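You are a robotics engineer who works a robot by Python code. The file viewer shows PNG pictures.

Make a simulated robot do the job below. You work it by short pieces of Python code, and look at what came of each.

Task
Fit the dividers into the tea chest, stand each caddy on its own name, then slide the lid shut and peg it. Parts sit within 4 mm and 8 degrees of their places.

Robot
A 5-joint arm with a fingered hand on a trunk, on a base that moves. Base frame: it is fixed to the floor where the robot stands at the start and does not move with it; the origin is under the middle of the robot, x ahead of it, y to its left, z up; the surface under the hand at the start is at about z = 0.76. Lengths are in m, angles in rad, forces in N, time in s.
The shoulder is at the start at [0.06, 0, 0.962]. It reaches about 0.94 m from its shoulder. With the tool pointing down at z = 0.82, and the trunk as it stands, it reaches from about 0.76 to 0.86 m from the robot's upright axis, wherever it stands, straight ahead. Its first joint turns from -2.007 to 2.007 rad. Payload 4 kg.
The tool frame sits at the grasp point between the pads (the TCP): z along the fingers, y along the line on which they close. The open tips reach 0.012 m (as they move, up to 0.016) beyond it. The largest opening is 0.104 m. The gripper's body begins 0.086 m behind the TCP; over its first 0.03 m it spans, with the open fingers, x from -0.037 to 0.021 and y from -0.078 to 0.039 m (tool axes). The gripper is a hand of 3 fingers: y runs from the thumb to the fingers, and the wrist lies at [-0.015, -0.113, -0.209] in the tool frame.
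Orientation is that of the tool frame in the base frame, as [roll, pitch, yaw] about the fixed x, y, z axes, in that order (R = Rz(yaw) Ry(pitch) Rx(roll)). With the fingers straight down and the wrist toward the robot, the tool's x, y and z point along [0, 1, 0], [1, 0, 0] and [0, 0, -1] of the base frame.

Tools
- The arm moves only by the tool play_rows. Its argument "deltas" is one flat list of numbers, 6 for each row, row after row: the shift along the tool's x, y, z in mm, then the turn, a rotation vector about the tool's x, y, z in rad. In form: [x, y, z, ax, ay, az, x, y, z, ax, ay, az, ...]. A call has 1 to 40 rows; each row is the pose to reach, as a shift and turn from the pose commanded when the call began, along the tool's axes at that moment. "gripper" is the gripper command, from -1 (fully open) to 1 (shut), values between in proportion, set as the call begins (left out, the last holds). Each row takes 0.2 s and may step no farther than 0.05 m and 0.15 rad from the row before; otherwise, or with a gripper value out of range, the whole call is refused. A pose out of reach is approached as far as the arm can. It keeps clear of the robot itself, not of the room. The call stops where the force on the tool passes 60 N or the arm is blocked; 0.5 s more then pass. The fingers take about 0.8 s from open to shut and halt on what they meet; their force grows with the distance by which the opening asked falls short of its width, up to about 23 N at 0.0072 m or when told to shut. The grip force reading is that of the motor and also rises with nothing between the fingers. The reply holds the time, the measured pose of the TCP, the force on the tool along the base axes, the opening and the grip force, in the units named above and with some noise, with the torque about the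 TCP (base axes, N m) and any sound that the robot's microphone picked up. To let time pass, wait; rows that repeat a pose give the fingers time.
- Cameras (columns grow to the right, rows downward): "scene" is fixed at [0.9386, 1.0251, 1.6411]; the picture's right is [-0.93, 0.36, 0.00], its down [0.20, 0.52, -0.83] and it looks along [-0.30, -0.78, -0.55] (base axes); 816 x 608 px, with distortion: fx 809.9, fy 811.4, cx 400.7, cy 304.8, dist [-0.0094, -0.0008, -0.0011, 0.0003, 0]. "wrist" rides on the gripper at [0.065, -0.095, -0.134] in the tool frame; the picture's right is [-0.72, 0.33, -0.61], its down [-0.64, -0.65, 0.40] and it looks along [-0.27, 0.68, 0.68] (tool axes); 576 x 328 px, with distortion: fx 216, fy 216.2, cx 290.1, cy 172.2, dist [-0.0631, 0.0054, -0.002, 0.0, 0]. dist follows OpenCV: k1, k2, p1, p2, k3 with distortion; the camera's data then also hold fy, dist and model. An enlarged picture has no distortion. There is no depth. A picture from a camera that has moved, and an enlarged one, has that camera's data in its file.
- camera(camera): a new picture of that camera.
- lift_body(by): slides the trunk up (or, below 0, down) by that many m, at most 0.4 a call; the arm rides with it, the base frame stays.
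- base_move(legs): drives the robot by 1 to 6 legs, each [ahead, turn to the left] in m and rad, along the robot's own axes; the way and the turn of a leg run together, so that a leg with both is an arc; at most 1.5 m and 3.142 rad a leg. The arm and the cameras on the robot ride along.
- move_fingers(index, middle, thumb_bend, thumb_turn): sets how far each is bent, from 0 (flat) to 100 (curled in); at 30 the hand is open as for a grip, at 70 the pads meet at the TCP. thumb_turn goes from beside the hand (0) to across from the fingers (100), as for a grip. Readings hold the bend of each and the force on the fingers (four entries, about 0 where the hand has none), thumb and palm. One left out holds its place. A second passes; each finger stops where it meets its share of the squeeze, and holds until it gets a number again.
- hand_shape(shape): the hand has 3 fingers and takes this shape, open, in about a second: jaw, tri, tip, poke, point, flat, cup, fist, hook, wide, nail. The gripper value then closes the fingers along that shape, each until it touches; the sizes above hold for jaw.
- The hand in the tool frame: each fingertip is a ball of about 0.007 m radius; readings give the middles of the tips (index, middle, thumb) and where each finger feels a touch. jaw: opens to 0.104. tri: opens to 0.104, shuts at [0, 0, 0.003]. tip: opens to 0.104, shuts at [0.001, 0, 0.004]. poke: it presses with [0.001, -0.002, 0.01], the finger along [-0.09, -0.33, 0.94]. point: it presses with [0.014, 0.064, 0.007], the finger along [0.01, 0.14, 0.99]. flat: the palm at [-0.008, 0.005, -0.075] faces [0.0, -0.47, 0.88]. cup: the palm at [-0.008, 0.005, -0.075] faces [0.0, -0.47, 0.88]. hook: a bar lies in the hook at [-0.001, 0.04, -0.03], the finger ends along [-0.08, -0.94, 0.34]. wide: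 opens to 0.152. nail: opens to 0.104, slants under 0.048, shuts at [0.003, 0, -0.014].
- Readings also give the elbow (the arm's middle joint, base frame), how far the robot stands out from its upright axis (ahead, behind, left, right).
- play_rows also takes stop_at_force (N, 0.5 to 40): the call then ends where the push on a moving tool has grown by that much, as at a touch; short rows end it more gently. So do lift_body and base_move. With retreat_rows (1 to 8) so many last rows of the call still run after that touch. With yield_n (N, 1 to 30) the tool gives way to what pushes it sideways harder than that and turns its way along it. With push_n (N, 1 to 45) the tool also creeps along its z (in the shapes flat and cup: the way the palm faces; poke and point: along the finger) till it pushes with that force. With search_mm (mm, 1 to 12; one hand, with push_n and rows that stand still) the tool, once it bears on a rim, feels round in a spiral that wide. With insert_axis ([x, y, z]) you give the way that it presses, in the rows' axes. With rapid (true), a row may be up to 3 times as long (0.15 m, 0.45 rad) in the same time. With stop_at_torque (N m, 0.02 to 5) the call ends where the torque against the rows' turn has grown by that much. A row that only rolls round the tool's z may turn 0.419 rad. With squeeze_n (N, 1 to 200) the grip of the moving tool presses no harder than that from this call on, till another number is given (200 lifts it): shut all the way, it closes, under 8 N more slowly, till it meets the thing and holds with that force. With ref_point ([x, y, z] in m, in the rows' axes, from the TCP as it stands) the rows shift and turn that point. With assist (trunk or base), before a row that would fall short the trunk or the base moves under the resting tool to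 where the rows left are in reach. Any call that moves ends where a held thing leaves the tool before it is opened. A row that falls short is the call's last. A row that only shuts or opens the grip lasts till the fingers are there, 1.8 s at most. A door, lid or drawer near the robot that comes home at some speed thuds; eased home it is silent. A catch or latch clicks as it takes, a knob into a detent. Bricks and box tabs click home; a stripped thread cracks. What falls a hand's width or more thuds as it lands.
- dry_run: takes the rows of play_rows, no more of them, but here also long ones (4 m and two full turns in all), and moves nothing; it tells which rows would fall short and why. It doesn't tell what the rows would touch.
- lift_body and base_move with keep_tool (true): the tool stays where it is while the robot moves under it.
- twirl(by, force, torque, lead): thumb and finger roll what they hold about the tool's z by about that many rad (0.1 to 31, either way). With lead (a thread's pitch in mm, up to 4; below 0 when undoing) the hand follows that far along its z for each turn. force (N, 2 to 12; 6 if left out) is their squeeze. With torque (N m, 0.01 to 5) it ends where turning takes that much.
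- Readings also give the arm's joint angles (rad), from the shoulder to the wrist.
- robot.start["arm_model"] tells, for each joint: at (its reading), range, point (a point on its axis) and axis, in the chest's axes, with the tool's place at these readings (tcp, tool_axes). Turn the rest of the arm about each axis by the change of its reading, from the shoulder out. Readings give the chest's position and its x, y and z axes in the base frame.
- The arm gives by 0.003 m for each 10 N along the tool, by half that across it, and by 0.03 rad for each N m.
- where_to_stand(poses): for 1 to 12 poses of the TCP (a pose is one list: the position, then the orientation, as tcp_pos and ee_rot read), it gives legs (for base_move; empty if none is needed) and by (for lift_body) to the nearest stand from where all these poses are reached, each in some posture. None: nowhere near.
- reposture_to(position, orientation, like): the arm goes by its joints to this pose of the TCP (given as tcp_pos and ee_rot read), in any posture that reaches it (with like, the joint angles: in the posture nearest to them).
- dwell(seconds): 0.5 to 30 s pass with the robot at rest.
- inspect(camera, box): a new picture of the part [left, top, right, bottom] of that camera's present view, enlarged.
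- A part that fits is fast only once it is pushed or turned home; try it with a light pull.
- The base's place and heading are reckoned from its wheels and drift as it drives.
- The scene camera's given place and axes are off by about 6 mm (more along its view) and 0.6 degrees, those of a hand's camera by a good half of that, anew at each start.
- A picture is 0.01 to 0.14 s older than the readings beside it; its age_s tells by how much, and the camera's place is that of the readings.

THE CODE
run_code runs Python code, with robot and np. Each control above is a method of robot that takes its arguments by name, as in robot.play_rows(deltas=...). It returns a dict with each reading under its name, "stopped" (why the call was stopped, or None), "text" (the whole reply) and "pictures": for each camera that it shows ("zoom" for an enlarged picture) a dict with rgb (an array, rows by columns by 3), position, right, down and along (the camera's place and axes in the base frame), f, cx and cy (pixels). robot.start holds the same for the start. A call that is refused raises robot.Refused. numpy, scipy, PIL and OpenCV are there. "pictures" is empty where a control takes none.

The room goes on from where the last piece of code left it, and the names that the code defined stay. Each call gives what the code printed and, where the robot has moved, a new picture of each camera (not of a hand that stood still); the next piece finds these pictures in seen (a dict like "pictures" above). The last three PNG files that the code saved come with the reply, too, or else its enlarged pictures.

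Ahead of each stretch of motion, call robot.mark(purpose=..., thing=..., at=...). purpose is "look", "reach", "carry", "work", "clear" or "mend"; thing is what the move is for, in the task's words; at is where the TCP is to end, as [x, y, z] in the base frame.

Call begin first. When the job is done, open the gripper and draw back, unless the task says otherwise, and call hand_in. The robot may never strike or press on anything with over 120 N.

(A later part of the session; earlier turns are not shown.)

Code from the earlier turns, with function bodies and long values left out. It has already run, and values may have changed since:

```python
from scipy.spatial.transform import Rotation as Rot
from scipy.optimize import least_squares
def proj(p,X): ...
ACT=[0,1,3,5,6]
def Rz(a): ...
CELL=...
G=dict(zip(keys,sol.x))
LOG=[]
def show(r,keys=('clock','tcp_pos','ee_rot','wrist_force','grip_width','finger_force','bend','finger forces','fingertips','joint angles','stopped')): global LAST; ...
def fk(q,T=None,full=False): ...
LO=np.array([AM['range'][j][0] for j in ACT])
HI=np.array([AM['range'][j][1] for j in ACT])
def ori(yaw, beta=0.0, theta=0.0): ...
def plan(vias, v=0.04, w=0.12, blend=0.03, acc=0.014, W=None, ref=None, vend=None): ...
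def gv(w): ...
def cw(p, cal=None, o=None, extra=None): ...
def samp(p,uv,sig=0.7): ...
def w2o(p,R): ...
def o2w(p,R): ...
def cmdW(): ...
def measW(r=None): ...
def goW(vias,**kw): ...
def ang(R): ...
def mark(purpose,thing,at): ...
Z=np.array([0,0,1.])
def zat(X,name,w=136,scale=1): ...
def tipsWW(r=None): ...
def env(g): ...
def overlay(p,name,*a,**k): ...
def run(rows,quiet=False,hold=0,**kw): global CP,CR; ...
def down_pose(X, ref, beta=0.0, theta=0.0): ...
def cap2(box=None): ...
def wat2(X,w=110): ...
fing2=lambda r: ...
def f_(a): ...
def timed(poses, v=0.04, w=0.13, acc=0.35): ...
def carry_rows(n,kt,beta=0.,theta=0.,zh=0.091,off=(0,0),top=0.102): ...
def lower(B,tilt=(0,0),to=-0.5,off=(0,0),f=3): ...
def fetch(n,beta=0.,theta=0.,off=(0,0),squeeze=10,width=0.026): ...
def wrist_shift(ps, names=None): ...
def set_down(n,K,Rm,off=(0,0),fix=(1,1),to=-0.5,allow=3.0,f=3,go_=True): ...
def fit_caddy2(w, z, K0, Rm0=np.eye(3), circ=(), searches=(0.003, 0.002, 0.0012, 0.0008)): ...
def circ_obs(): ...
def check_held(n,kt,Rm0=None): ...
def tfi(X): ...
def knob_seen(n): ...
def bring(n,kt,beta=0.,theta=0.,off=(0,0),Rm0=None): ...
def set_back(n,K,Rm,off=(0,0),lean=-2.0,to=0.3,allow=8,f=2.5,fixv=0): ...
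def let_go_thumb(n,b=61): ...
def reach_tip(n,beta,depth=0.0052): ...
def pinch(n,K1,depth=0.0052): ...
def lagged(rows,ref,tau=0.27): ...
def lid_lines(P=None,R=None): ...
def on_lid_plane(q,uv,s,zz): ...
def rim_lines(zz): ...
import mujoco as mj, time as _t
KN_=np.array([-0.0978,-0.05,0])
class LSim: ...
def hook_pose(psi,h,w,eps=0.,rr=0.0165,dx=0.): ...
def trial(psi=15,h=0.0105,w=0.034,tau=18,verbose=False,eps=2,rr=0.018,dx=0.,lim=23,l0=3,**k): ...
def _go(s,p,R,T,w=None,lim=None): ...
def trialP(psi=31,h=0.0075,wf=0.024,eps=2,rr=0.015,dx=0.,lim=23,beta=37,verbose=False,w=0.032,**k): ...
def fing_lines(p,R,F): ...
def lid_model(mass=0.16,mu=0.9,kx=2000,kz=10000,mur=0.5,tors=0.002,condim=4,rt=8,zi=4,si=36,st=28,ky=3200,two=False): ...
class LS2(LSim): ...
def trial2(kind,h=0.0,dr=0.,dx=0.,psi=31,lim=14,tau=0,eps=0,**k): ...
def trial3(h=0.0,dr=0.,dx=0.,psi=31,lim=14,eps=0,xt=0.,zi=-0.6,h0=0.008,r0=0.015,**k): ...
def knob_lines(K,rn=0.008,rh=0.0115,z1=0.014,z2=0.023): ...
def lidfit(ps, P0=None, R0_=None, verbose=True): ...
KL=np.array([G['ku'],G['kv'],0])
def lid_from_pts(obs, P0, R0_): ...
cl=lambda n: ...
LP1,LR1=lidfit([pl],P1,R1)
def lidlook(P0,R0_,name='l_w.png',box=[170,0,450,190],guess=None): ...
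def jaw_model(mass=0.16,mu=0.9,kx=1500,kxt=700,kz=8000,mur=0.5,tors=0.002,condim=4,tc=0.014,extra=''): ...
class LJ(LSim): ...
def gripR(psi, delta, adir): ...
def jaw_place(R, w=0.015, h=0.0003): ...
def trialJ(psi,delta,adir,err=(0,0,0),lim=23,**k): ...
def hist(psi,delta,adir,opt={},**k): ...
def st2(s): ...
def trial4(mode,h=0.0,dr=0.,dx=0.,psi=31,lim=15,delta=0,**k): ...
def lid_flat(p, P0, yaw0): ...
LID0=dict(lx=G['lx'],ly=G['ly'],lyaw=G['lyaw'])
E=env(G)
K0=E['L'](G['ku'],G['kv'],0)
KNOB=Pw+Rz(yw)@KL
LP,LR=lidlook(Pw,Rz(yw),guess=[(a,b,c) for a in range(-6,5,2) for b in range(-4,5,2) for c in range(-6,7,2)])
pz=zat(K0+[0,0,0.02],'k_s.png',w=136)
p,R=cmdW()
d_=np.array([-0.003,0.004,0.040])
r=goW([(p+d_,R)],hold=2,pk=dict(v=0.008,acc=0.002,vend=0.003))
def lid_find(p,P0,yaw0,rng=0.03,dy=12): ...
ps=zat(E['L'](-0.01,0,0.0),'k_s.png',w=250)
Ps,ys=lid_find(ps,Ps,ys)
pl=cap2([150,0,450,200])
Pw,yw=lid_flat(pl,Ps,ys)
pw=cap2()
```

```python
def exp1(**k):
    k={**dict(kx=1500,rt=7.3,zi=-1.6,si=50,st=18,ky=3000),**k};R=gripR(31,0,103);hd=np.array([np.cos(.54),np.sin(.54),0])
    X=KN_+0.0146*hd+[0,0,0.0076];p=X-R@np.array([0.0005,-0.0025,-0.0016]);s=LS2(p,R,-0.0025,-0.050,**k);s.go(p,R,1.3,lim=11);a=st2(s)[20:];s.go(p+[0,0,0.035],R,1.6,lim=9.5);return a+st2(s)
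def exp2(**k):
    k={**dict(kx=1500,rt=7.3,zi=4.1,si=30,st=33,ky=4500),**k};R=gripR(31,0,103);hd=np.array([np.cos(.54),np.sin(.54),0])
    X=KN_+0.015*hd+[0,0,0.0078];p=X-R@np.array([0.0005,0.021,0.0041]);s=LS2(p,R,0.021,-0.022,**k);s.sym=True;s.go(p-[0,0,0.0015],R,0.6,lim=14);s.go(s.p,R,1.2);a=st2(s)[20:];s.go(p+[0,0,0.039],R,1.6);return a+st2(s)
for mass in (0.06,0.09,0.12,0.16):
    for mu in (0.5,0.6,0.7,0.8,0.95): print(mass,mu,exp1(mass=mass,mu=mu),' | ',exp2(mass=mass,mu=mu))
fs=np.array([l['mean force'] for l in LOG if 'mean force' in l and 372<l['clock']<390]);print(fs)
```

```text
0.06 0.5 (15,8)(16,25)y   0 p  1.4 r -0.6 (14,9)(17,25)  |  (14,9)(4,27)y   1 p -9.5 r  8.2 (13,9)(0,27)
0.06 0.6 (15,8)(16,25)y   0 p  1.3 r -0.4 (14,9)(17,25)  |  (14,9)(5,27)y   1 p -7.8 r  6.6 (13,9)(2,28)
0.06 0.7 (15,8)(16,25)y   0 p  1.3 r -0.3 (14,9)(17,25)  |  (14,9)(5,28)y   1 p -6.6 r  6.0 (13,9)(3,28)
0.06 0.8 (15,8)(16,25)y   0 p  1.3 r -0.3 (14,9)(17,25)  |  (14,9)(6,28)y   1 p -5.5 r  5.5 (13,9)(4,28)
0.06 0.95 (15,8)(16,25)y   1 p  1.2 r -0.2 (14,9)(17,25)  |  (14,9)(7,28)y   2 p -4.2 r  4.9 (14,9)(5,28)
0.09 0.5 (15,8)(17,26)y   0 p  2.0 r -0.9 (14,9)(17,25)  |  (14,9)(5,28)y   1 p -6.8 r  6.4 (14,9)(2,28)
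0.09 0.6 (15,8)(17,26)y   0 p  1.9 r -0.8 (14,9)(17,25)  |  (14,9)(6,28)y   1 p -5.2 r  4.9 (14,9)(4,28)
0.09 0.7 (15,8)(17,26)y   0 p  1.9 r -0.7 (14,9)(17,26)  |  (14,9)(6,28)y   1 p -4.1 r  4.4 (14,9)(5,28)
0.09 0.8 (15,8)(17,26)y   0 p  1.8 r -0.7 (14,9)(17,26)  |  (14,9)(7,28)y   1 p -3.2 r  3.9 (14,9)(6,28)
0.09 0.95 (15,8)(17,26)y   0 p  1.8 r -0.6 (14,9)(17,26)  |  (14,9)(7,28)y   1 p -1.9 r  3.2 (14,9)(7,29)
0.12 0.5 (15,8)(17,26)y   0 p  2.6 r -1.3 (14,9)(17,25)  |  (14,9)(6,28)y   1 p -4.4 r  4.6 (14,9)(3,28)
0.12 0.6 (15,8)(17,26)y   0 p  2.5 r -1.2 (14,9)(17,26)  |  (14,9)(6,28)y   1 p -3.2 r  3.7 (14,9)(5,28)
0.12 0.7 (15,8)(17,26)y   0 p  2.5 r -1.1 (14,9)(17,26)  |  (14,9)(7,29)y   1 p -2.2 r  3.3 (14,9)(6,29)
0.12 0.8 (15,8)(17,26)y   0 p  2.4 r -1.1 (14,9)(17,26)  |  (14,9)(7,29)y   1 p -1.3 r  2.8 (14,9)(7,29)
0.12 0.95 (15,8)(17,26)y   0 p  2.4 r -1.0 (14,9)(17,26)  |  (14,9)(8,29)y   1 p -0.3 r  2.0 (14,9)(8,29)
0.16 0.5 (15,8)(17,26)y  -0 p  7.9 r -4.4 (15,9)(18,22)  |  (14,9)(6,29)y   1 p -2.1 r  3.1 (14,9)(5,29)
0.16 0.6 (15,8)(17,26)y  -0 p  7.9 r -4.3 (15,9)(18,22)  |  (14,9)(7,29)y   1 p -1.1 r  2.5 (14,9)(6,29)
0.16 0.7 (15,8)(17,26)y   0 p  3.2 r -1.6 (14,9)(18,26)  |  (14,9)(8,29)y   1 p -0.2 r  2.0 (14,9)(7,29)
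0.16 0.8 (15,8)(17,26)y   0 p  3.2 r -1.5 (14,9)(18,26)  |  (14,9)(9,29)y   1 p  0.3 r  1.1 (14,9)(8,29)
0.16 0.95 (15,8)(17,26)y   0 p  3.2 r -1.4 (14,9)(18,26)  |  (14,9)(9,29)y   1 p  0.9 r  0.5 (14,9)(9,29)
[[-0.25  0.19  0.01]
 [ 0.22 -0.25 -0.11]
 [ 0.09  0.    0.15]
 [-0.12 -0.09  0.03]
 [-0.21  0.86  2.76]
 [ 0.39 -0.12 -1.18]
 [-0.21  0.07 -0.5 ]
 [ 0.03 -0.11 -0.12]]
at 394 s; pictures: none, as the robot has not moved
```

```python
G['lx'],G['ly'],G['lyaw']=Ps[0],Ps[1],ys;E=env(G);K0=E['L'](G['ku'],G['kv'],0);KNOB=Pw+Rz(yw)@KL
T0P=np.array([LID0['lx'],LID0['ly'],G['lz']]);T0R=Rz(LID0['lyaw'])
def world_model(P,yaw,mass=0.12,mu=0.8,kx=1500,kxt=800,kz=6000,mur=0.5,tors=0.002,tc=0.014,imp=20):
    q4=lambda a:f'{np.cos(a/2)} 0 0 {np.sin(a/2)}';v3=lambda v:' '.join(str(float(c)) for c in v)
    def fg(name,pts,k_):
        g=f'<geom type="sphere" size="{pts[0][1]/1000}" pos="{v3(np.array(pts[0][0])/1000)}" class="f"/>'
        for a,b in zip(pts[:2],pts[1:3]):
            aa=np.array(a[0])+(np.array(b[0])-np.array(a[0]))*0.3
            g+=f'<geom type="capsule" size="{min(a[1],b[1])/1000-0.0004}" fromto="{v3(np.r_[aa,b[0]]/1000)}" class="f"/>'
        return f'''<body name="{name}" gravcomp="1"><inertial pos="0 0 0" mass="0.05" diaginertia="1e-5 1e-5 1e-5"/>
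        <joint name="{name}x" type="slide" axis="1 0 0" stiffness="{k_}" damping="25" armature="0.1"/><joint name="{name}y" type="slide" axis="0 1 0" damping="60" armature="0.1"/><joint name="{name}z" type="slide" axis="0 0 1" stiffness="{kz}" damping="60" armature="0.1"/>{g}</body>'''
    I_=[((6,7,4),7),((7,15.5,-9),7),((9.5,24,-32),7.7)];M_=[((-11,7,3.7),7),((-11,22.8,-3),7),((-11.5,36.6,-29.5),7.7)];T_=[((0,-8,3),8),((0,-19.2,-15.6),8.5),((0,-30,-47),11)]
    bx=lambda s,p:f'<geom type="box" size="{v3(s)}" pos="{v3(p)}"/>'
    tray=bx((0.125,0.143,0.003),(-0.0144,0,-0.0168))+''.join(bx((0.1012,0.003,0.004),(-0.0144,v,-0.0098)) for v in (-0.063,0.06))+''.join(bx((0.0015,0.14,0.007),(u,0,-0.0093)) for u in (-0.1345,0.1055))+''.join(bx((0.121,0.0015,0.007),(-0.0144,v,-0.0093)) for v in (-0.1385,0.1385))
    Cc=np.array([G['cx'],G['cy'],G['zf']])
    ch=bx((0.0039,0.123,0.045),(0.0904,0,0.0365))+bx((0.0056,0.115,0.039),(-0.0887,0,0.0305))+''.join(bx((0.0943,0.0039,0.045),(0,s*0.119,0.0365))+bx((0.0825,0.0017,0.00225),(0.004,s*0.1134,0.0792))+bx((0.0865,0.0017,0.039),(0,s*0.1134,0.0305)) for s in (-1,1))+bx((0.0104,0.0104,0.012),(-0.1047,0,0.0575))
    xml=f'''<mujoco><option timestep="0.001" cone="elliptic" impratio="{imp}" integrator="implicitfast"/>
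    <default><geom solref="0.005 1" solimp="0.95 0.99 0.001" friction="{mur}"/><default class="f"><geom contype="2" conaffinity="0" priority="1" condim="4" friction="{mu} {tors} 0.0001" solref="{tc} 1" solimp="0.9 0.95 0.001"/></default></default>
    <asset><mesh name="lid" vertex="{' '.join(v3((u,v,z)) for z in (0,-0.0058) for u,v in [(-0.1156,-0.1142),(0.0823,-0.1142),(0.0868,-0.1097),(0.0868,0.1097),(0.0823,0.1142),(-0.1156,0.1142)])}"/></asset>
    <worldbody><body name="lid" pos="{v3(P)}" quat="{q4(yaw)}"><freejoint/><geom type="mesh" mesh="lid" mass="{mass}" conaffinity="3"/>
    <geom type="cylinder" size="0.008 0.007" pos="-0.0978 -0.05 0.007" mass="0.002" conaffinity="3"/><geom type="cylinder" size="0.0117 0.0045" pos="-0.0978 -0.05 0.0185" mass="0.003" conaffinity="3"/></body>
    <body name="mc" mocap="true"/>
    <body name="hand" gravcomp="1"><freejoint/><inertial pos="0 0 -0.05" mass="2" diaginertia="0.01 0.01 0.01"/>{fg('i',I_,kx)}{fg('m',M_,kx)}{fg('t',T_,kxt)}</body>
    <body name="tray" pos="{v3(T0P)}" quat="{q4(LID0['lyaw'])}">{tray}</body><body name="chest" pos="{v3(Cc)}" quat="{q4(G['yaw'])}">{ch}</body><geom type="box" size="0.35 0.6 0.01" pos="0.75 0 0.7495"/></worldbody>
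    <equality><weld body1="mc" body2="hand" solref="0.01 1" solimp="0.99 0.999 0.001"/></equality>
    <actuator><position joint="iy" kp="3200"/><position joint="my" kp="3200"/><position joint="ty" kp="6400"/></actuator></mujoco>'''
    return mj.MjModel.from_xml_string(xml)
class LW(LJ):
    def __init__(s,P,yaw,p,R,w,**k):
        s.m=world_model(P,yaw,**k);s.d=mj.MjData(s.m);s.p,s.R,s.w=p,R,w;s.lim=23
        qq=Rot.from_matrix(R).as_quat()[[3,0,1,2]];s.d.mocap_pos[0]=p;s.d.mocap_quat[0]=qq;s.d.qpos[7:10]=p;s.d.qpos[10:14]=qq
        s.gi=[g for g in range(s.m.ngeom) if s.m.geom_type[g]==2];s.d.qpos[[15,18,21]]=[w/2,w/2,-w/2];s.go(p,R,0.1)
    def ext(s):
        out={}
        for i in range(s.d.ncon):
            c=s.d.contact[i];b=[s.m.geom_bodyid[c.geom1],s.m.geom_bodyid[c.geom2]];nm=[s.m.body(k).name for k in b]
            if 'lid' in nm and not set(nm)&{'i','m','t'}:
                f=np.zeros(6);mj.mj_contactForce(s.m,s.d,i,f)
                if f[0]>0.02: out[[n for n in nm if n!='lid'][0]+str(i)]=(np.round(c.pos,3).tolist(),round(f[0],2))
        return list(out.values())
    def line(s):
        P,Rl=s.lid();Rr=Rl.T@s.R;return s.brief()+' rel '+str(np.round(ang(Rr)))+' '+str(s.ext())
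KT=np.array([-0.0026,0.0065,0.0115])   # knob's foot in the tool frame when caged (z: lid top)
KT[1]=0.0028
def cage_pose(K,n,beta=2.,q0=None):
    upv=ori(0,np.radians(beta),0).T@Z
    q=np.array(LAST['joint angles'] if q0 is None else q0,float)
    def f(x_):
        qq=q.copy();qq[ACT]=x_;p,R=o2w(*fk(qq));return np.r_[(p+R@KT-K)*100,R.T@n-upv]
    s=least_squares(f,np.clip(q[ACT],LO+1e-3,HI-1e-3),bounds=(LO,HI));q[ACT]=s.x;p,R=o2w(*fk(q));return p,R,q,np.abs(s.fun).max()
def swing_path(P,yaw,pv=(0.0868,0.085),H=0.075,turn=100,n1=6,n2=20,tdir=None):
    piv=P+Rz(yaw)@np.array([pv[0],pv[1],-0.0058]);d=np.array([pv[0]-KL[0],pv[1]-KL[1],0]);L=np.linalg.norm(d);d/=L
    if tdir is not None: d=np.array([np.cos(np.radians(tdir)),np.sin(np.radians(tdir)),0]);L=np.array([pv[0]-KL[0],pv[1]-KL[1],0])@d
    out=[];q=down_pose(P+Rz(yaw)@KL,KT,2,0)[2]
    for t,a in [(i/n1,0) for i in range(n1+1)]+[(1,turn*i/n2) for i in range(1,n2+1)]:
        Rl=Rz(yaw+np.radians(a))@Rot.from_rotvec(np.arcsin(H*t/L)*np.cross(Z,d)).as_matrix();Pl=piv-Rl@np.array([pv[0],pv[1],-0.0058])
        p,R,q,e=cage_pose(Pl+Rl@KL,Rl[:,2],q0=q);out.append((p,R,q,Pl,Rl,e))
    return out
SP=swing_path(Ps,ys)
for p,R,q,Pl,Rl,e in SP[::2]: print(np.round(p,3),np.round(ang(R)),np.round(q[ACT],2),'rel',np.round(ang(Rl.T@R)),'corner',np.round(Pl+Rl@np.array([-0.1156,-0.1142,-0.0058]),3),round(e,4))
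def simN(SP,sq=2,verbose=True,**k):
    s=LW(Ps,ys,SP[0][0],SP[0][1],0.028,**k);s.go(s.p,s.R,0.8,w=-0.01,lim=sq)
    for i,(p,R,*_) in enumerate(SP[1:]):
        s.go(p,R,0.3)
        if verbose and i%3==2: print(i+1,s.line())
    if not verbose: print(k,sq,s.line())
    return s
s_=simN(SP)
```

```text
[0.823 0.227 0.791] [8. 2. 0.] [-0.23  0.87  1.45  0.2  -0.  ] rel [102.   2.   0.] corner [0.763 0.247 0.773] 0.0
[0.825 0.224 0.816] [-1.  5.  5.] [-0.22  0.85  1.4   0.33  0.17] rel [93.  2.  0.] corner [0.764 0.245 0.804] 0.0
[0.829 0.22  0.841] [-11.  11.   9.] [-0.2   0.84  1.32  0.49  0.35] rel [83.  2.  0.] corner [0.767 0.241 0.835] 0.0
[0.835 0.212 0.866] [-23.  18.  11.] [-0.18  0.86  1.19  0.7   0.54] rel [72.  2.  0.] corner [0.771 0.234 0.865] 0.0
[0.805 0.19  0.866] [-21.  19.   9.] [-0.16  0.79  1.31  0.69  0.47] rel [64.  2. -0.] corner [0.739 0.2   0.865] 0.0
[0.78  0.163 0.866] [-19.  20.   7.] [-0.12  0.74  1.4   0.69  0.38] rel [57.  2.  0.] corner [0.713 0.161 0.865] 0.0
[0.76  0.132 0.866] [-15.  21.   4.] [-0.08  0.7   1.47  0.68  0.27] rel [50.  2. -0.] corner [0.694 0.119 0.865] 0.0
[0.746 0.099 0.866] [-11.  21.   2.] [-0.02  0.67  1.51  0.68  0.14] rel [43.  2. -0.] corner [0.682 0.073 0.865] 0.0
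[0.737 0.063 0.866] [-7. 21.  0.] [0.03 0.67 1.52 0.68 0.01] rel [37.  2. -0.] corner [0.679 0.026 0.865] 0.0
[0.735 0.026 0.865] [-3. 21. -2.] [ 0.09  0.67  1.5   0.68 -0.12] rel [30.  2.  0.] corner [ 0.684 -0.02   0.865] 0.0
[ 0.739 -0.011  0.865] [ 1. 21. -4.] [ 0.14  0.7   1.46  0.69 -0.24] rel [24.  2.  0.] corner [ 0.696 -0.065  0.865] 0.0
[ 0.75  -0.046  0.865] [ 4. 20. -6.] [ 0.18  0.74  1.39  0.7  -0.36] rel [17.  2.  0.] corner [ 0.717 -0.107  0.865] 0.0
[ 0.767 -0.079  0.865] [ 7. 19. -8.] [ 0.22  0.8   1.29  0.71 -0.45] rel [10.  2. -0.] corner [ 0.744 -0.145  0.865] 0.0
[ 0.789 -0.108  0.865] [  9.  18. -11.] [ 0.25  0.87  1.17  0.73 -0.52] rel [2. 2. 0.] corner [ 0.778 -0.178  0.865] 0.0
3 y -94 p  6.6 r -7.6 (15,7)(15,7)(16,8) rel [88. -0.  1.] [([0.939, 0.032, 0.773], np.float64(0.5))]
6 y -96 p 14.7 r-13.5 (15,7)(15,7)(16,8) rel [72.  0.  1.] [([0.939, 0.032, 0.773], np.float64(0.5))]
9 y -81 p 14.8 r-13.5 (15,7)(15,7)(16,8) rel [61.  1.  1.] [([0.938, 0.029, 0.773], np.float64(0.61))]
12 y -69 p 13.9 r-14.6 (15,7)(15,7)(16,8) rel [53.  1.  2.] [([0.923, 0.013, 0.777], np.float64(1.19))]
15 y -53 p 13.5 r-14.6 (15,7)(15,7)(16,8) rel [43.  1.  3.] [([0.933, 0.012, 0.777], np.float64(1.04))]
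18 y -38 p 13.2 r-14.7 (15,7)(15,7)(16,8) rel [33.  2.  3.] [([0.941, 0.061, 0.773], np.float64(0.04)), ([0.94, 0.011, 0.777], np.float64(0.96))]
21 y -24 p 13.2 r-14.1 (15,7)(15,7)(16,8) rel [24.  3.  2.] [([0.94, 0.054, 0.773], np.float64(0.23)), ([0.948, 0.011, 0.777], np.float64(0.73))]
24 y -10 p 12.9 r-14.2 (15,7)(15,7)(16,8) rel [15.  3.  2.] [([0.956, 0.01, 0.777], np.float64(1.03))]
at 394 s; pictures: none, as the robot has not moved
```

```python
def simN(SP,sq=2,err=(0,0,0),**k):
    e=np.array(err)/1000;s=LW(Ps,ys,SP[0][0]+e,SP[0][1],0.028,**k);s.go(s.p,s.R,0.8,w=-0.01,lim=sq)
    for i,(p,R,*_) in enumerate(SP[1:]): s.go(p+e,R,0.25)
    s.go(s.p,s.R,0.5);a=s.line().split(' [(')[0]
    s.go(s.p,s.R,0.8,lim=23);K=s.p+s.R@KT+[-0.02,0,0.05];q=SP[-1][2];n0=SP[-1][4][:,2]
    K1=s.p+s.R@KT
    for t in np.linspace(0,1,9)[1:]:
        n=n0*(1-t)+Z*t;p,R,q,_=cage_pose(K1+(K-K1)*t,n/np.linalg.norm(n),q0=q);s.go(p,R,0.25)
    s.go(s.p,s.R,2);b=s.line();s.go(s.p,s.R,6);print(k,sq,err,a,'\n        ->',b,'\n        ->',s.line());return s
SP=swing_path(Ps,ys,turn=104)
for kw in [{},dict(mu=1.0,mur=0.3),dict(mu=0.6,mur=0.8),dict(mass=0.08),dict(mass=0.18),dict(sq=4),dict(sq=1.2),dict(err=(0,0,2.5)),dict(err=(2,2,0)),dict(err=(-2,-2,1)),dict(imp=3),dict(tc=0.02,kx=900,kxt=500,kz=4000)]: s_=simN(SP,**kw)
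```

```text
{} 2 (0, 0, 0) y   1 p 13.3 r-13.3 (14,7)(15,7)(16,8) rel [6. 3. 0.] 
        -> y  17 p  7.5 r  3.2 (15,7)(15,7)(15,7) rel [-39.  -6.   2.] [] 
        -> y  12 p  6.5 r  0.4 (15,7)(15,6)(15,7) rel [-34.  -4.   3.] []
{'mu': 1.0, 'mur': 0.3} 2 (0, 0, 0) y -27 p 17.1 r-13.1 (15,7)(18,11)(16,8) rel [ 31.  -5. -10.] 
        -> y -22 p 12.2 r  3.8 (14,6)(14,8)(14,7) rel [ -0. -10.  -4.] [] 
        -> y   2 p 15.7 r  6.4 (15,7)(15,7)(15,7) rel [-23. -15.   0.] []
{'mu': 0.6, 'mur': 0.8} 2 (0, 0, 0) y   5 p 17.5 r -8.4 (15,7)(15,8)(16,8) rel [ 1. -1. -4.] 
        -> y  20 p  4.0 r -1.7 (16,7)(15,6)(15,7) rel [-42.   0.   4.] [] 
        -> y  15 p  1.4 r -7.3 (19,9)(15,6)(15,8) rel [-37.   5.   7.] []
{'mass': 0.08} 2 (0, 0, 0) y  -4 p 10.8 r-15.0 (14,7)(15,7)(16,8) rel [11.  4.  1.] 
        -> y  15 p  7.4 r  4.1 (14,7)(15,7)(15,7) rel [-37.  -6.   1.] [] 
        -> y  14 p  6.9 r  3.3 (14,7)(15,7)(15,7) rel [-36.  -6.   1.] []
{'mass': 0.18} 2 (0, 0, 0) y   4 p 15.0 r-11.6 (15,7)(15,7)(16,8) rel [ 3.  1. -1.] 
        -> y  12 p  9.5 r  1.5 (16,7)(14,6)(15,7) rel [-34.  -7.   4.] [] 
        -> y   8 p  9.1 r -3.7 (18,10)(15,6)(15,7) rel [-30.  -4.   8.] []
{} 4 (0, 0, 0) y  -5 p 10.2 r-15.4 (14,7)(15,7)(16,8) rel [12.  4.  1.] 
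        -> y   6 p  8.8 r  2.5 (15,7)(15,7)(16,7) rel [-28.  -7.   2.] [] 
        -> y   5 p 11.7 r  4.2 (15,7)(15,7)(15,7) rel [-27. -10.   2.] []
{} 1.2 (0, 0, 0) y   5 p 17.3 r -8.6 (15,7)(15,8)(16,8) rel [ 1. -1. -4.] 
        -> y -32 p  8.4 r -2.9 (14,7)(14,7)(14,7) rel [10. -7.  1.] [] 
        -> y -55 p  7.3 r -6.3 (16,7)(15,6)(15,7) rel [33. -8.  1.] []
{} 2 (0, 0, 2.5) y   2 p 15.5 r-11.7 (15,7)(15,7)(16,8) rel [ 4.  1. -1.] 
        -> y  14 p  7.2 r  2.8 (15,7)(14,6)(15,7) rel [-36.  -5.   2.] [] 
        -> y   5 p  5.1 r -3.9 (18,9)(15,6)(15,7) rel [-27.  -1.   6.] []
{} 2 (2, 2, 0) y   1 p 13.6 r-13.1 (14,7)(15,7)(16,8) rel [ 5.  2. -0.] 
        -> y  17 p  7.1 r  2.7 (15,7)(15,6)(15,7) rel [-39.  -5.   2.] [] 
        -> y  10 p  6.3 r -1.7 (16,8)(15,6)(15,7) rel [-32.  -2.   5.] []
{} 2 (-2, -2, 1) y   2 p 14.6 r-12.0 (15,7)(15,7)(16,8) rel [ 4.  2. -1.] 
        -> y  15 p  7.2 r  2.6 (15,7)(14,6)(15,7) rel [-37.  -5.   2.] [] 
        -> y   6 p  5.7 r -3.7 (18,9)(15,6)(15,7) rel [-29.  -1.   6.] []
{'imp': 3} 2 (0, 0, 0) y   5 p 17.2 r -8.8 (15,7)(15,8)(16,8) rel [ 1. -0. -4.] 
        -> y -43 p  4.9 r -4.4 (19,7)(16,6)(15,7) rel [20. -4.  2.] [] 
        -> y -40 p 31.9 r-15.2 (17,10)(20,8)(16,8) rel [ 15. -33.   5.] [([0.982, -0.092, 0.759], np.float64(0.84))]
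{'tc': 0.02, 'kx': 900, 'kxt': 500, 'kz': 4000} 2 (0, 0, 0) y   2 p 13.5 r-13.2 (14,6)(14,7)(16,8) rel [5. 2. 0.] 
        -> y  10 p 10.3 r -2.4 (16,9)(15,6)(15,7) rel [-32.  -5.   7.] [] 
        -> y  10 p 12.4 r -2.1 (18,10)(15,6)(15,7) rel [-31.  -7.   8.] []
at 394 s; pictures: none, as the robot has not moved
```

```python
pg,Rg,qg,e=cage_pose(KNOB,Z,beta=3.,q0=down_pose(KNOB,KT,2,0)[2]);print(pg,ang(Rg),e)
p0,R0_=cmdW();Rm=R0_@Rot.from_rotvec(Rot.from_matrix(R0_.T@Rg).as_rotvec()*0.15).as_matrix()
vias=[(p0+[0,0,0.016],Rm),(pg+[0,0,0.036],Rg)]
rows=plan([w2o(*v) for v in vias],v=0.03,w=0.125,blend=0.02,acc=0.012,vend=0.01)
for r_ in rows:
    p,R=o2w(*r_[:2]);T=p+np.array(LAST['fingertips'])@R.T-KNOB;print(np.round(T[0]*1000),np.round(T[2]*1000),np.round(ang(R),1))
mark('mend','lid',pg)
r=run(rows)
r=robot.hand_shape(shape='jaw');show(r,('clock','grip_width','stopped'));fing2(r)
pl=cap2([120,0,440,200]);Pw2,yw2=lid_flat(pl,Pw,yw)
pz=zat(K0+[0,0,0.03],'k_s.png',w=160);overlay(pz,'k_s.png',[knob_lines(K0)],tips=tipsWW(),scale=1.2)
pw=wat2(KNOB+[0,0,0.015],w=170);overlay(pw,'k_w.png',[knob_lines(KNOB)],tips=cmdW()[0]+np.array(r['fingertips'])@cmdW()[1].T,scale=1.5)
```

```text
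[0.8248 0.2259 0.7907] [8.1518 3.     0.    ] 5.167394290239713e-14
[  8. -18.  32.] [-0. -6. 44.] [-60.9  36.5   1.1]
[  9. -17.  40.] [-1. -7. 51.] [-55.9  35.3   3. ]
[ 10. -16.  45.] [-2. -6. 55.] [-49.4  33.2   5.3]
[ 10. -14.  44.] [-3. -5. 54.] [-42.8  30.6   7.2]
[ 10. -11.  44.] [-4. -4. 53.] [-36.   27.5   8.6]
[10. -9. 44.] [-5. -4. 52.] [-29.1  23.9   9.4]
[10. -7. 44.] [-6. -3. 51.] [-22.3  20.1   9.5]
[10. -4. 44.] [-7. -2. 49.] [-15.6  16.3   8.8]
[10. -2. 44.] [-8. -1. 48.] [-9.1 12.5  7.5]
[10.  0. 43.] [-8. -1. 47.] [-2.9  8.9  5.5]
[ 9.  3. 43.] [-9.  0. 46.] [2.7 5.8 3. ]
[ 9.  4. 43.] [-9.  1. 45.] [6.4 3.9 1.1]
[ 9.  5. 43.] [-9.  1. 45.] [8.2 3.  0. ]
clock: 397.1; wrist_force: [-0.4, -0.6, 0.0]; grip_width: 0.0; finger_force: 13.4; stopped: None
   at [0.8248 0.2272 0.8277] [8.1725 3.0133 0.    ]
clock: 398.0; grip_width: 0.0923; stopped: None
bend [33.0, 37.0, 33.0, 98.0] forces [0.0, 0.0, 0.0, 0.0, 0.1, 0.0] tips [[5.9, 55.9, 3.7], [-11.4, 50.3, 3.3], [0.0, -54.9, 3.4]] wrist [-0.4, -0.4, -0.3] touch []
Traceback (most recent call last):
  File "code203", line 11, in <module>
    pl=cap2([120,0,440,200]);Pw2,yw2=lid_flat(pl,Pw,yw)
                                     ~~~~~~~~^^^^^^^^^^
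  File "code194", line 11, in lid_flat
    s=least_squares(lambda a:((A_@Rz(a[2]).T)[:,:2]+a[:2]-B_[:,:2]).ravel(),[P[0],P[1],yaw],x_scale=1e-3);P[:2]=s.x[:2];yaw=s.x[2]
  File "code194", line 11, in <lambda>
    s=least_squares(lambda a:((A_@Rz(a[2]).T)[:,:2]+a[:2]-B_[:,:2]).ravel(),[P[0],P[1],yaw],x_scale=1e-3);P[:2]=s.x[:2];yaw=s.x[2]
                               ~~^~~~~~~~~~~
ValueError: matmul: Input operand 1 has a mismatch in its core dimension 0, with gufunc signature (n?,k),(k,m?)->(n?,m?) (size 3 is different from 0)
at 398 s; pictures: scene, wrist, 998_zoom.png
```

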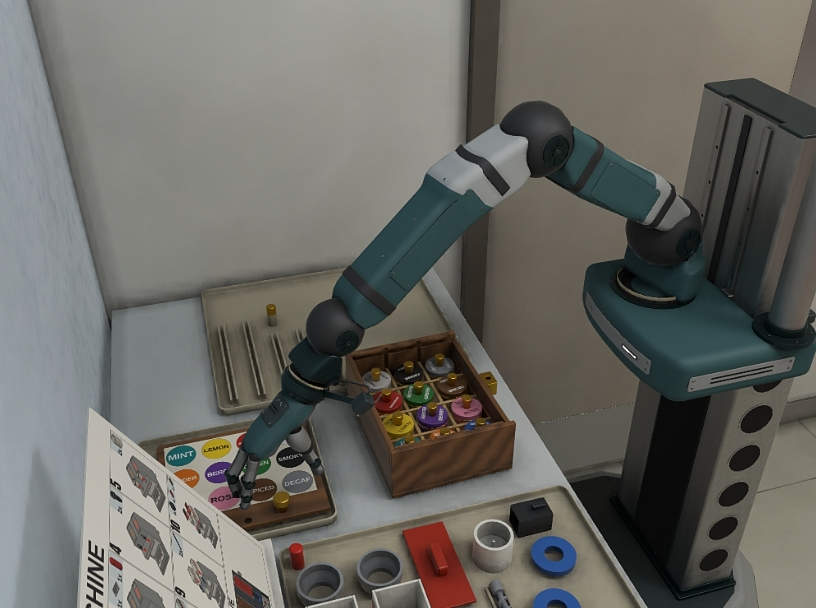

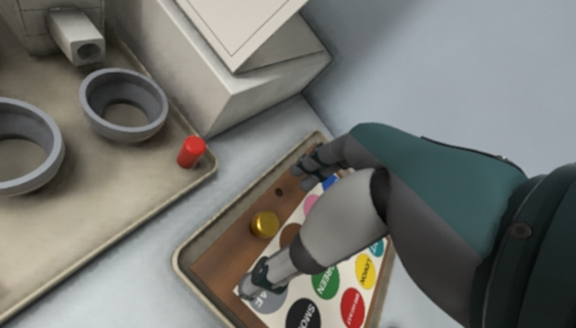

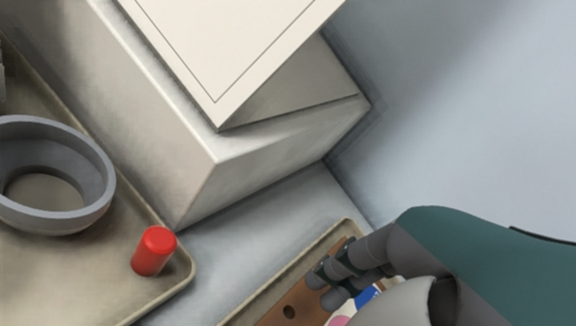

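```python
pl=cap2([170,150,420,328])
try: Pw2,yw2=lid_flat(pl,Pw,yw)
except Exception as e: print(e)
pz=zat(K0+[0,0,0.03],'k_s.png',w=160);overlay(pz,'k_s.png',[knob_lines(K0)],tips=tipsWW(),scale=1.2)
pw=wat2(KNOB+[0,0,0.015],w=150);overlay(pw,'k_w.png',[knob_lines(KNOB),lid_lines(Pw,Rz(yw))],tips=cmdW()[0]+np.array(r['fingertips'])@cmdW()[1].T,scale=2)
print(cmdW()[0],measW()[0])
```

```text
6 circles [0.8695 0.1244 0.7791] -94.3 res 0.0004 knob [0.827  0.2256 0.7791]
[0.8248 0.2259 0.8267] [0.825  0.2273 0.8277]
at 401 s; pictures: k_s.png, k_w.png
```

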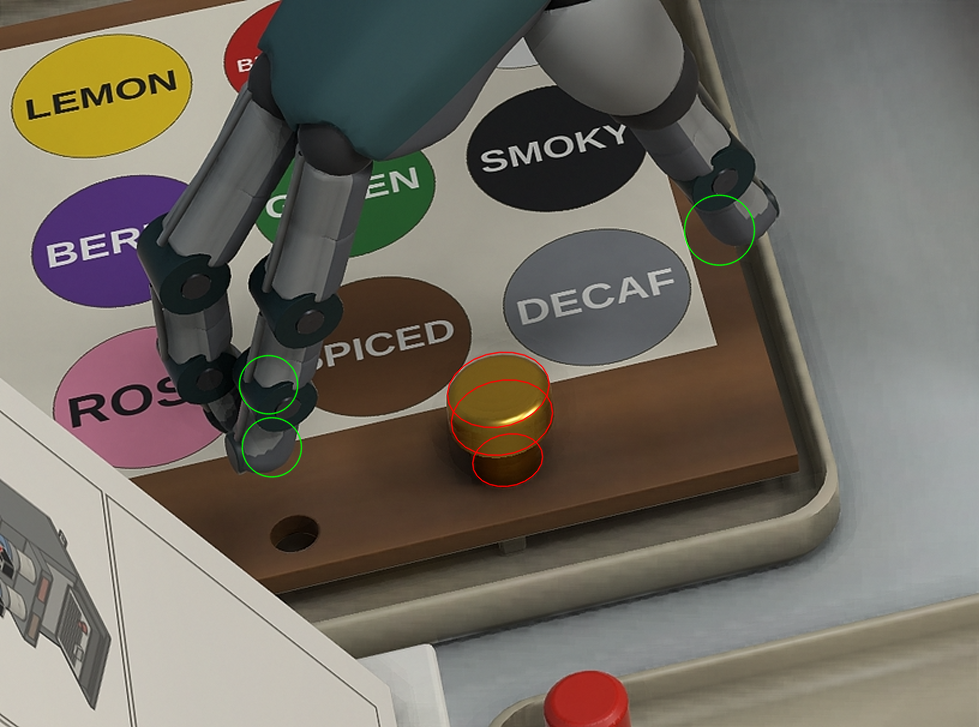

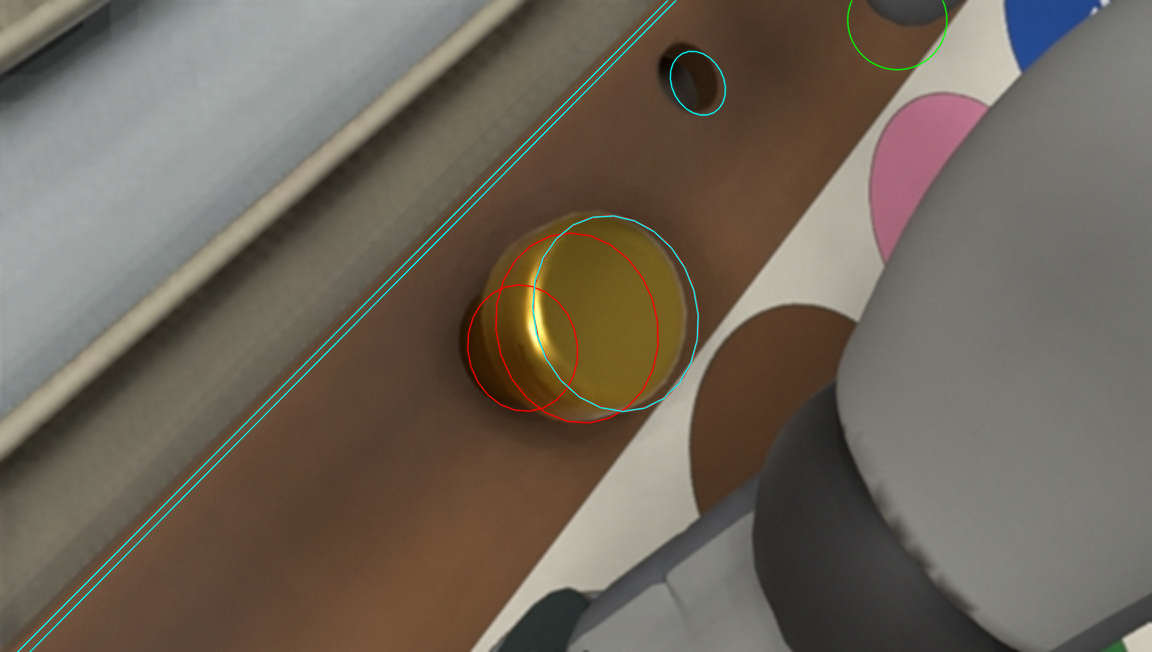

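```python
KNOB=np.array([0.827,0.2252,G['lz']])
pg,Rg,qg,e=cage_pose(KNOB+[0,0,0.001],Z,beta=3.,q0=qg)
r=goW([(pg,Rg)],gripper=gv(0.030),squeeze_n=12,pk=dict(v=0.010,acc=0.003,vend=0.002));fing2(r)
print((tipsWW()-KNOB)@Rz(np.radians(8.2))*1000)
pz=zat(K0+[0,0,0.02],'k_s.png',w=136);overlay(pz,'k_s.png',[knob_lines(K0)],tips=tipsWW(),scale=1.3)
pw=wat2(KNOB+[0,0,0.015],w=130);overlay(pw,'k_w.png',[knob_lines(KNOB)],tips=cmdW()[0]+np.array(r['fingertips'])@cmdW()[1].T,scale=1.7)
```

```text
clock: 404.8; wrist_force: [-0.4, 0.1, -0.5]; grip_width: 0.0282; finger_force: 0.0; stopped: None
   at [0.8241 0.2288 0.7917] [8.1152 3.0133 0.1146]
bend [61.0, 60.0, 60.0, 100.0] forces [0.0, 0.1, 0.1, 0.0, 0.1, 0.0] tips [[6.1, 18.7, 3.9], [-11.0, 21.8, 3.5], [0.0, -19.6, 3.2]] wrist [-0.4, 0.1, -0.5] touch []
[[ 16.1437  10.0623   7.7315]
 [ 19.2351  -7.0428   7.9338]
 [-22.0755   4.0134  10.4317]]
at 405 s; pictures: scene, wrist, k_s.png, k_w.png
```

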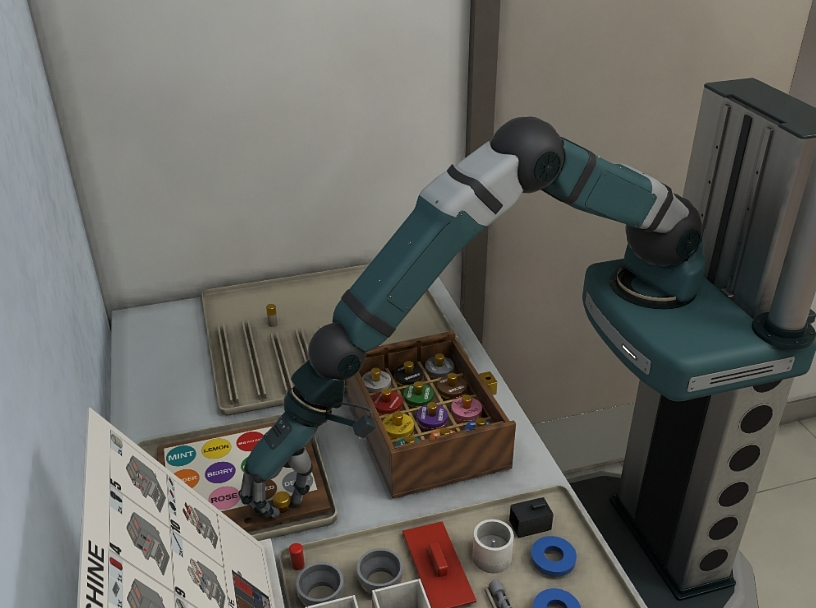

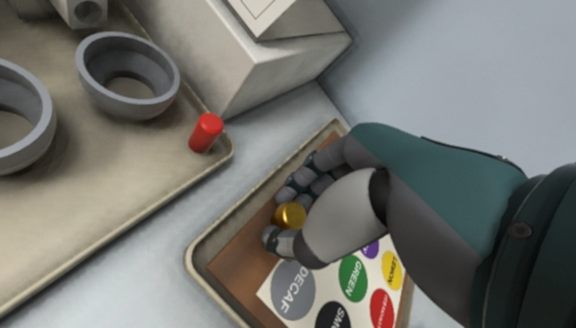

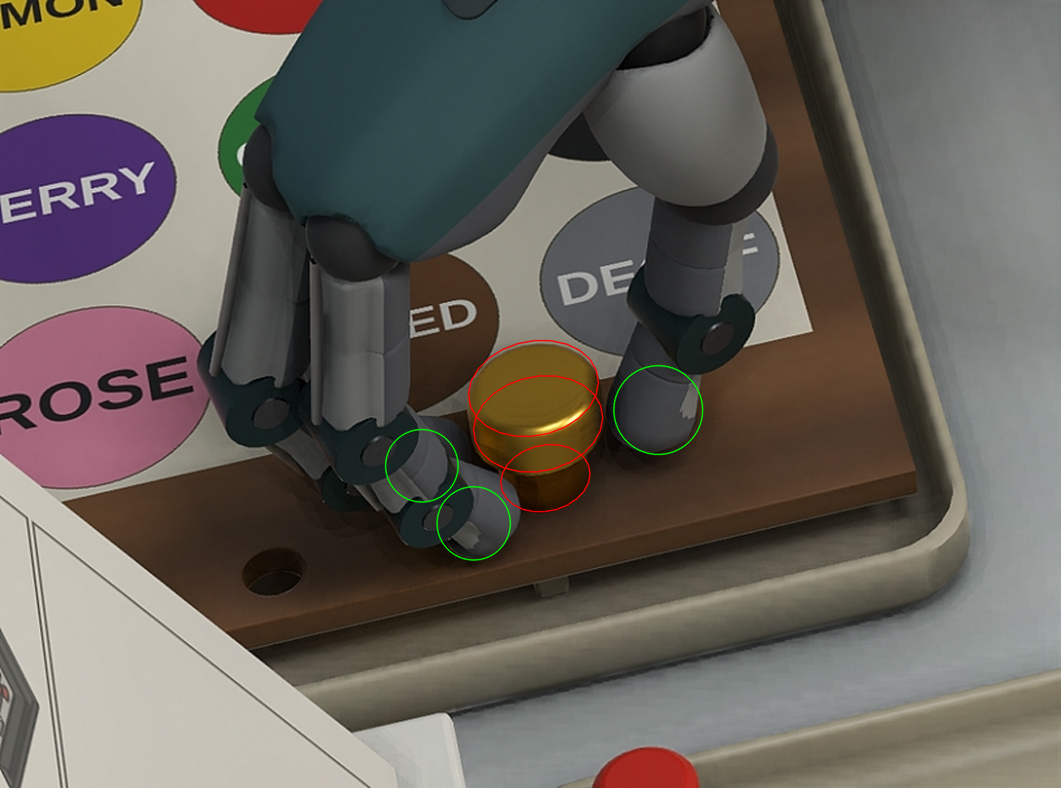

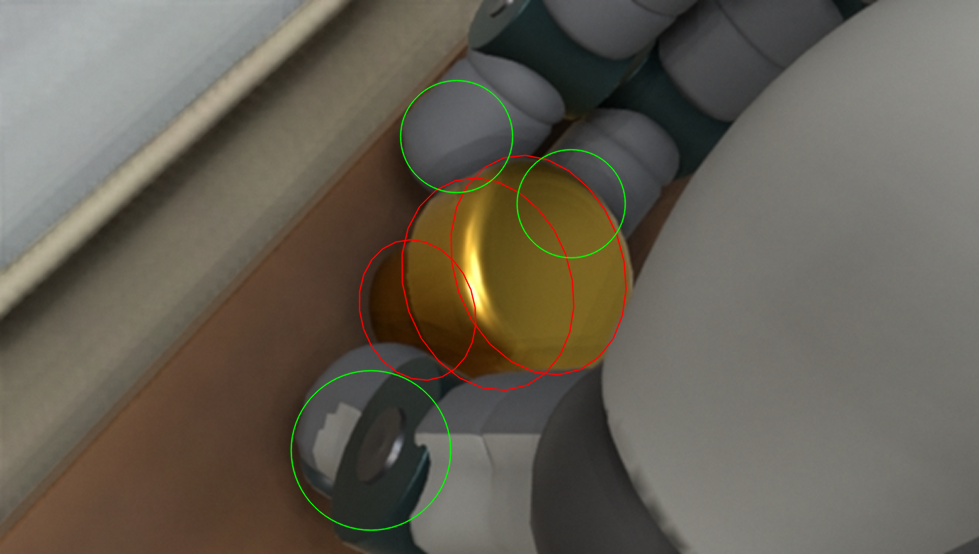

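```python
p,R=cmdW();r=run([w2o(p+R@np.array([-0.0007,0,0.0003]),R)],hold=3,gripper=1,squeeze_n=2.5);fing2(r)
pl=cap2([170,150,420,328]);Pw2,yw2=lid_flat(pl,Pw2,yw2);Kn=Pw2+Rz(yw2)@KL
p,R=cmdW();T=(p+np.array(r['fingertips'])@R.T-Kn);print('tips r,z',np.round(np.c_[np.hypot(T[:,0],T[:,1]),T[:,2]]*1000,1).tolist(),'knob in tool',R.T@(Kn-p))
pz=zat(K0+[0,0,0.02],'k_s.png',w=136);overlay(pz,'k_s.png',[knob_lines(K0)],tips=tipsWW(),scale=1.3)
pw=wat2(KNOB+[0,0,0.015],w=130);overlay(pw,'k_w.png',[knob_lines(Kn)],tips=cmdW()[0]+np.array(r['fingertips'])@cmdW()[1].T,scale=1.7)
```

```text
clock: 406.1; wrist_force: [-0.4, -0.1, 0.1]; grip_width: 0.0123; finger_force: 2.1; stopped: None
   at [0.824  0.227  0.7916] [8.1152 3.0133 0.1146]
    ['mean force: [0.12, 0.26, 0.68]']
bend [65.0, 65.0, 65.0, 100.0] forces [1.8, 1.8, 0.0, 0.0, 3.0, 0.0] tips [[6.1, 14.4, 3.9], [-10.8, 13.0, 4.0], [-0.2, -15.5, 2.8]] wrist [-0.4, -0.1, 0.1] touch [[6.3, 11.7, 3.6], [-8.0, 9.8, 5.0], [0.3, -10.7, -1.1]]
6 circles [0.8705 0.1235 0.7791] -93.69 res 0.0017 knob [0.8269 0.2243 0.7791]
tips r,z [[15.1, 7.7], [13.5, 7.7], [17.8, 10.3]] knob in tool [-0.0027  0.0026  0.0122]
at 406 s; pictures: scene, wrist, k_s.png, k_w.png
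```

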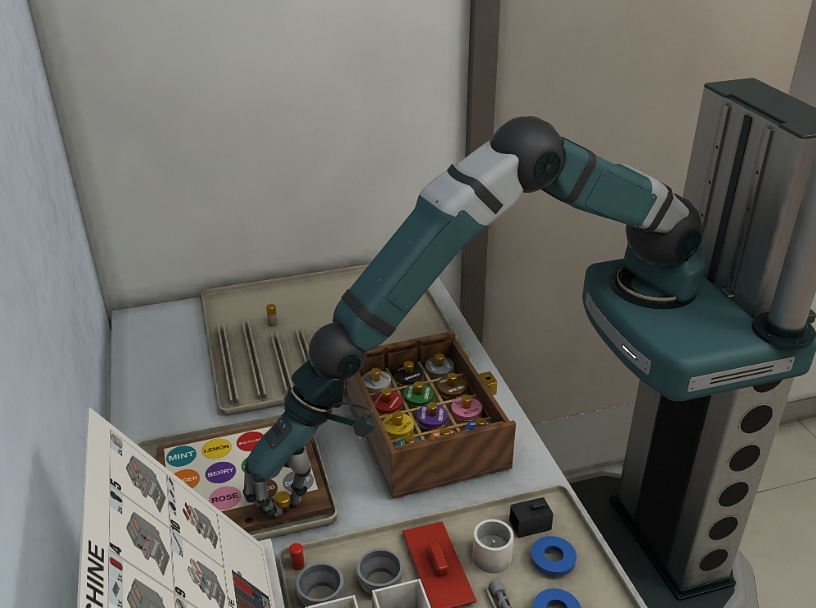

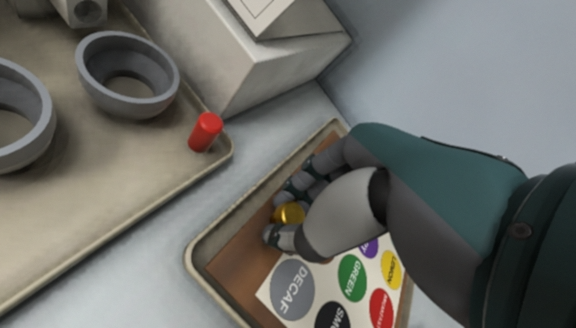

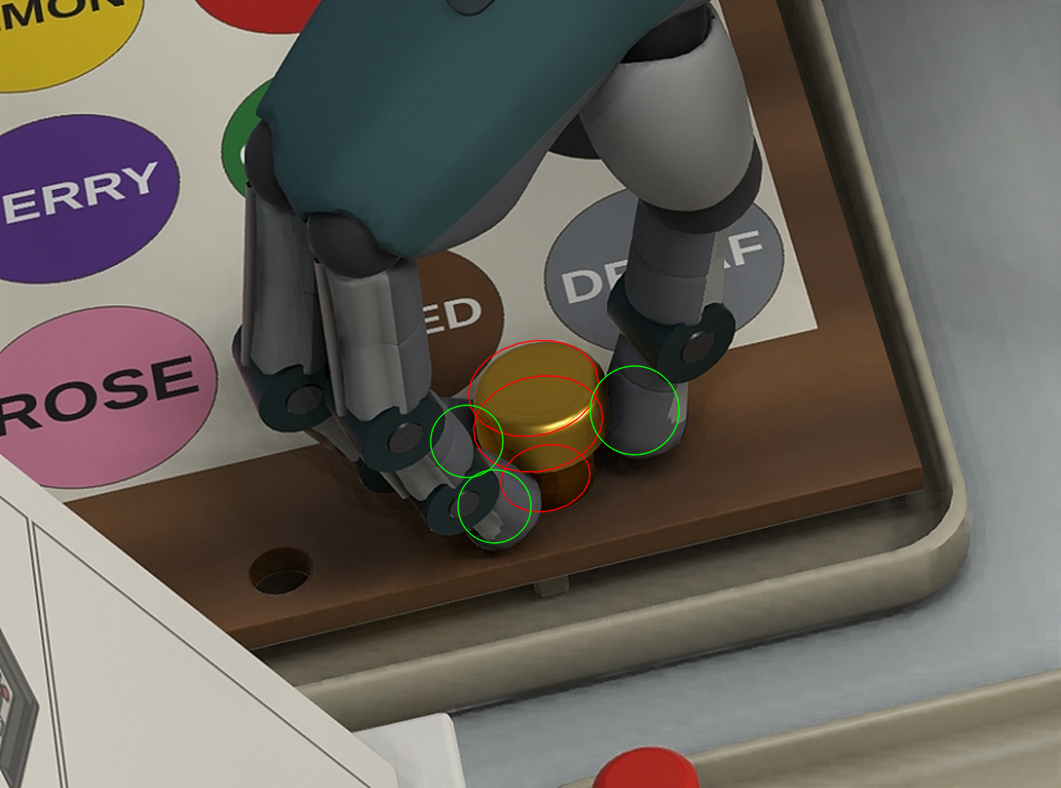

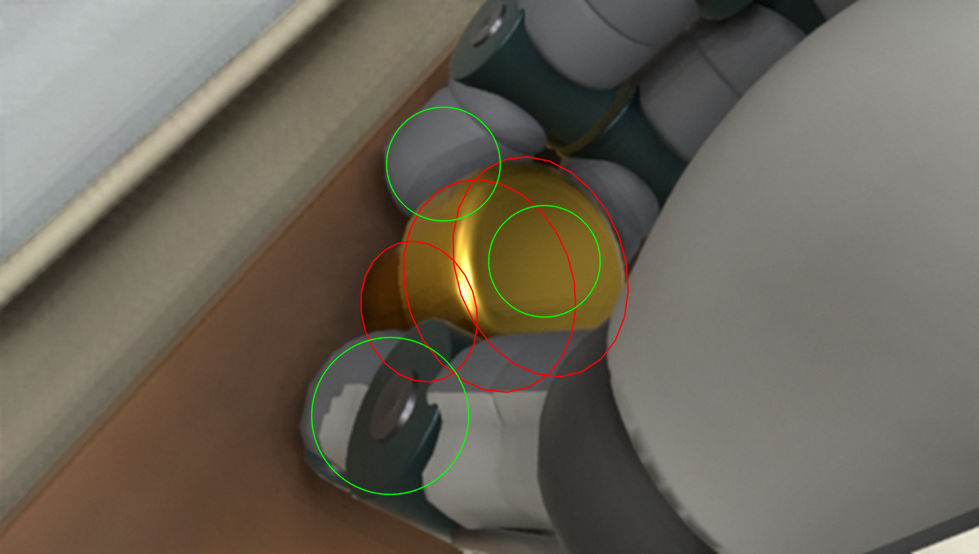

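```python
KT=np.array([-0.0027,0.0026,0.0122]);Pk=Kn-Rz(np.radians(-93.8))@KL
SP=swing_path(Pk,np.radians(-93.8),turn=104,n1=12,n2=52)
print(SP[0][0],cmdW()[0],ang(SP[0][1]))
def sp_rows(part,v=0.016,w=0.075,acc=0.3): return timed([w2o(p,R)+(q,) for p,R,q,*_ in part],v=v,w=w,acc=acc)
rows=sp_rows(SP[1:13+10]);print(len(rows))
mark('carry','lid',SP[-1][0])
r=run(rows);fing2(r)
Pl,Rl=SP[22][3:5]
pz=zat(Pl,'k_s.png',w=300);overlay(pz,'k_s.png',[lid_lines(Pl,Rl)],scale=1.5)
pw=cap2();overlay(pw,'k_w0.png',[lid_lines(Pl,Rl)],scale=2)
```

```text
[0.8244 0.2267 0.7914] [0.8245 0.2268 0.7914] [8.2161 2.     0.    ]
16
clock: 409.7; wrist_force: [0.4, 0.2, 0.1]; grip_width: 0.0124; finger_force: 2.3; stopped: None
   at [0.7811 0.1623 0.8669] [-18.4701  19.9156   6.589 ]
bend [67.0, 64.0, 65.0, 100.0] forces [0.9, 3.7, 0.0, 0.1, 1.6, 0.0] tips [[5.3, 11.2, 3.4], [-12.2, 14.1, 5.3], [1.0, -14.6, 3.7]] wrist [0.4, 0.2, 0.1] touch [[10.8, 12.1, 11.8], [-10.9, 9.9, 3.4], [-2.3, -9.1, 0.1]]
at 410 s; pictures: scene, wrist, k_s.png, k_w0.png
```

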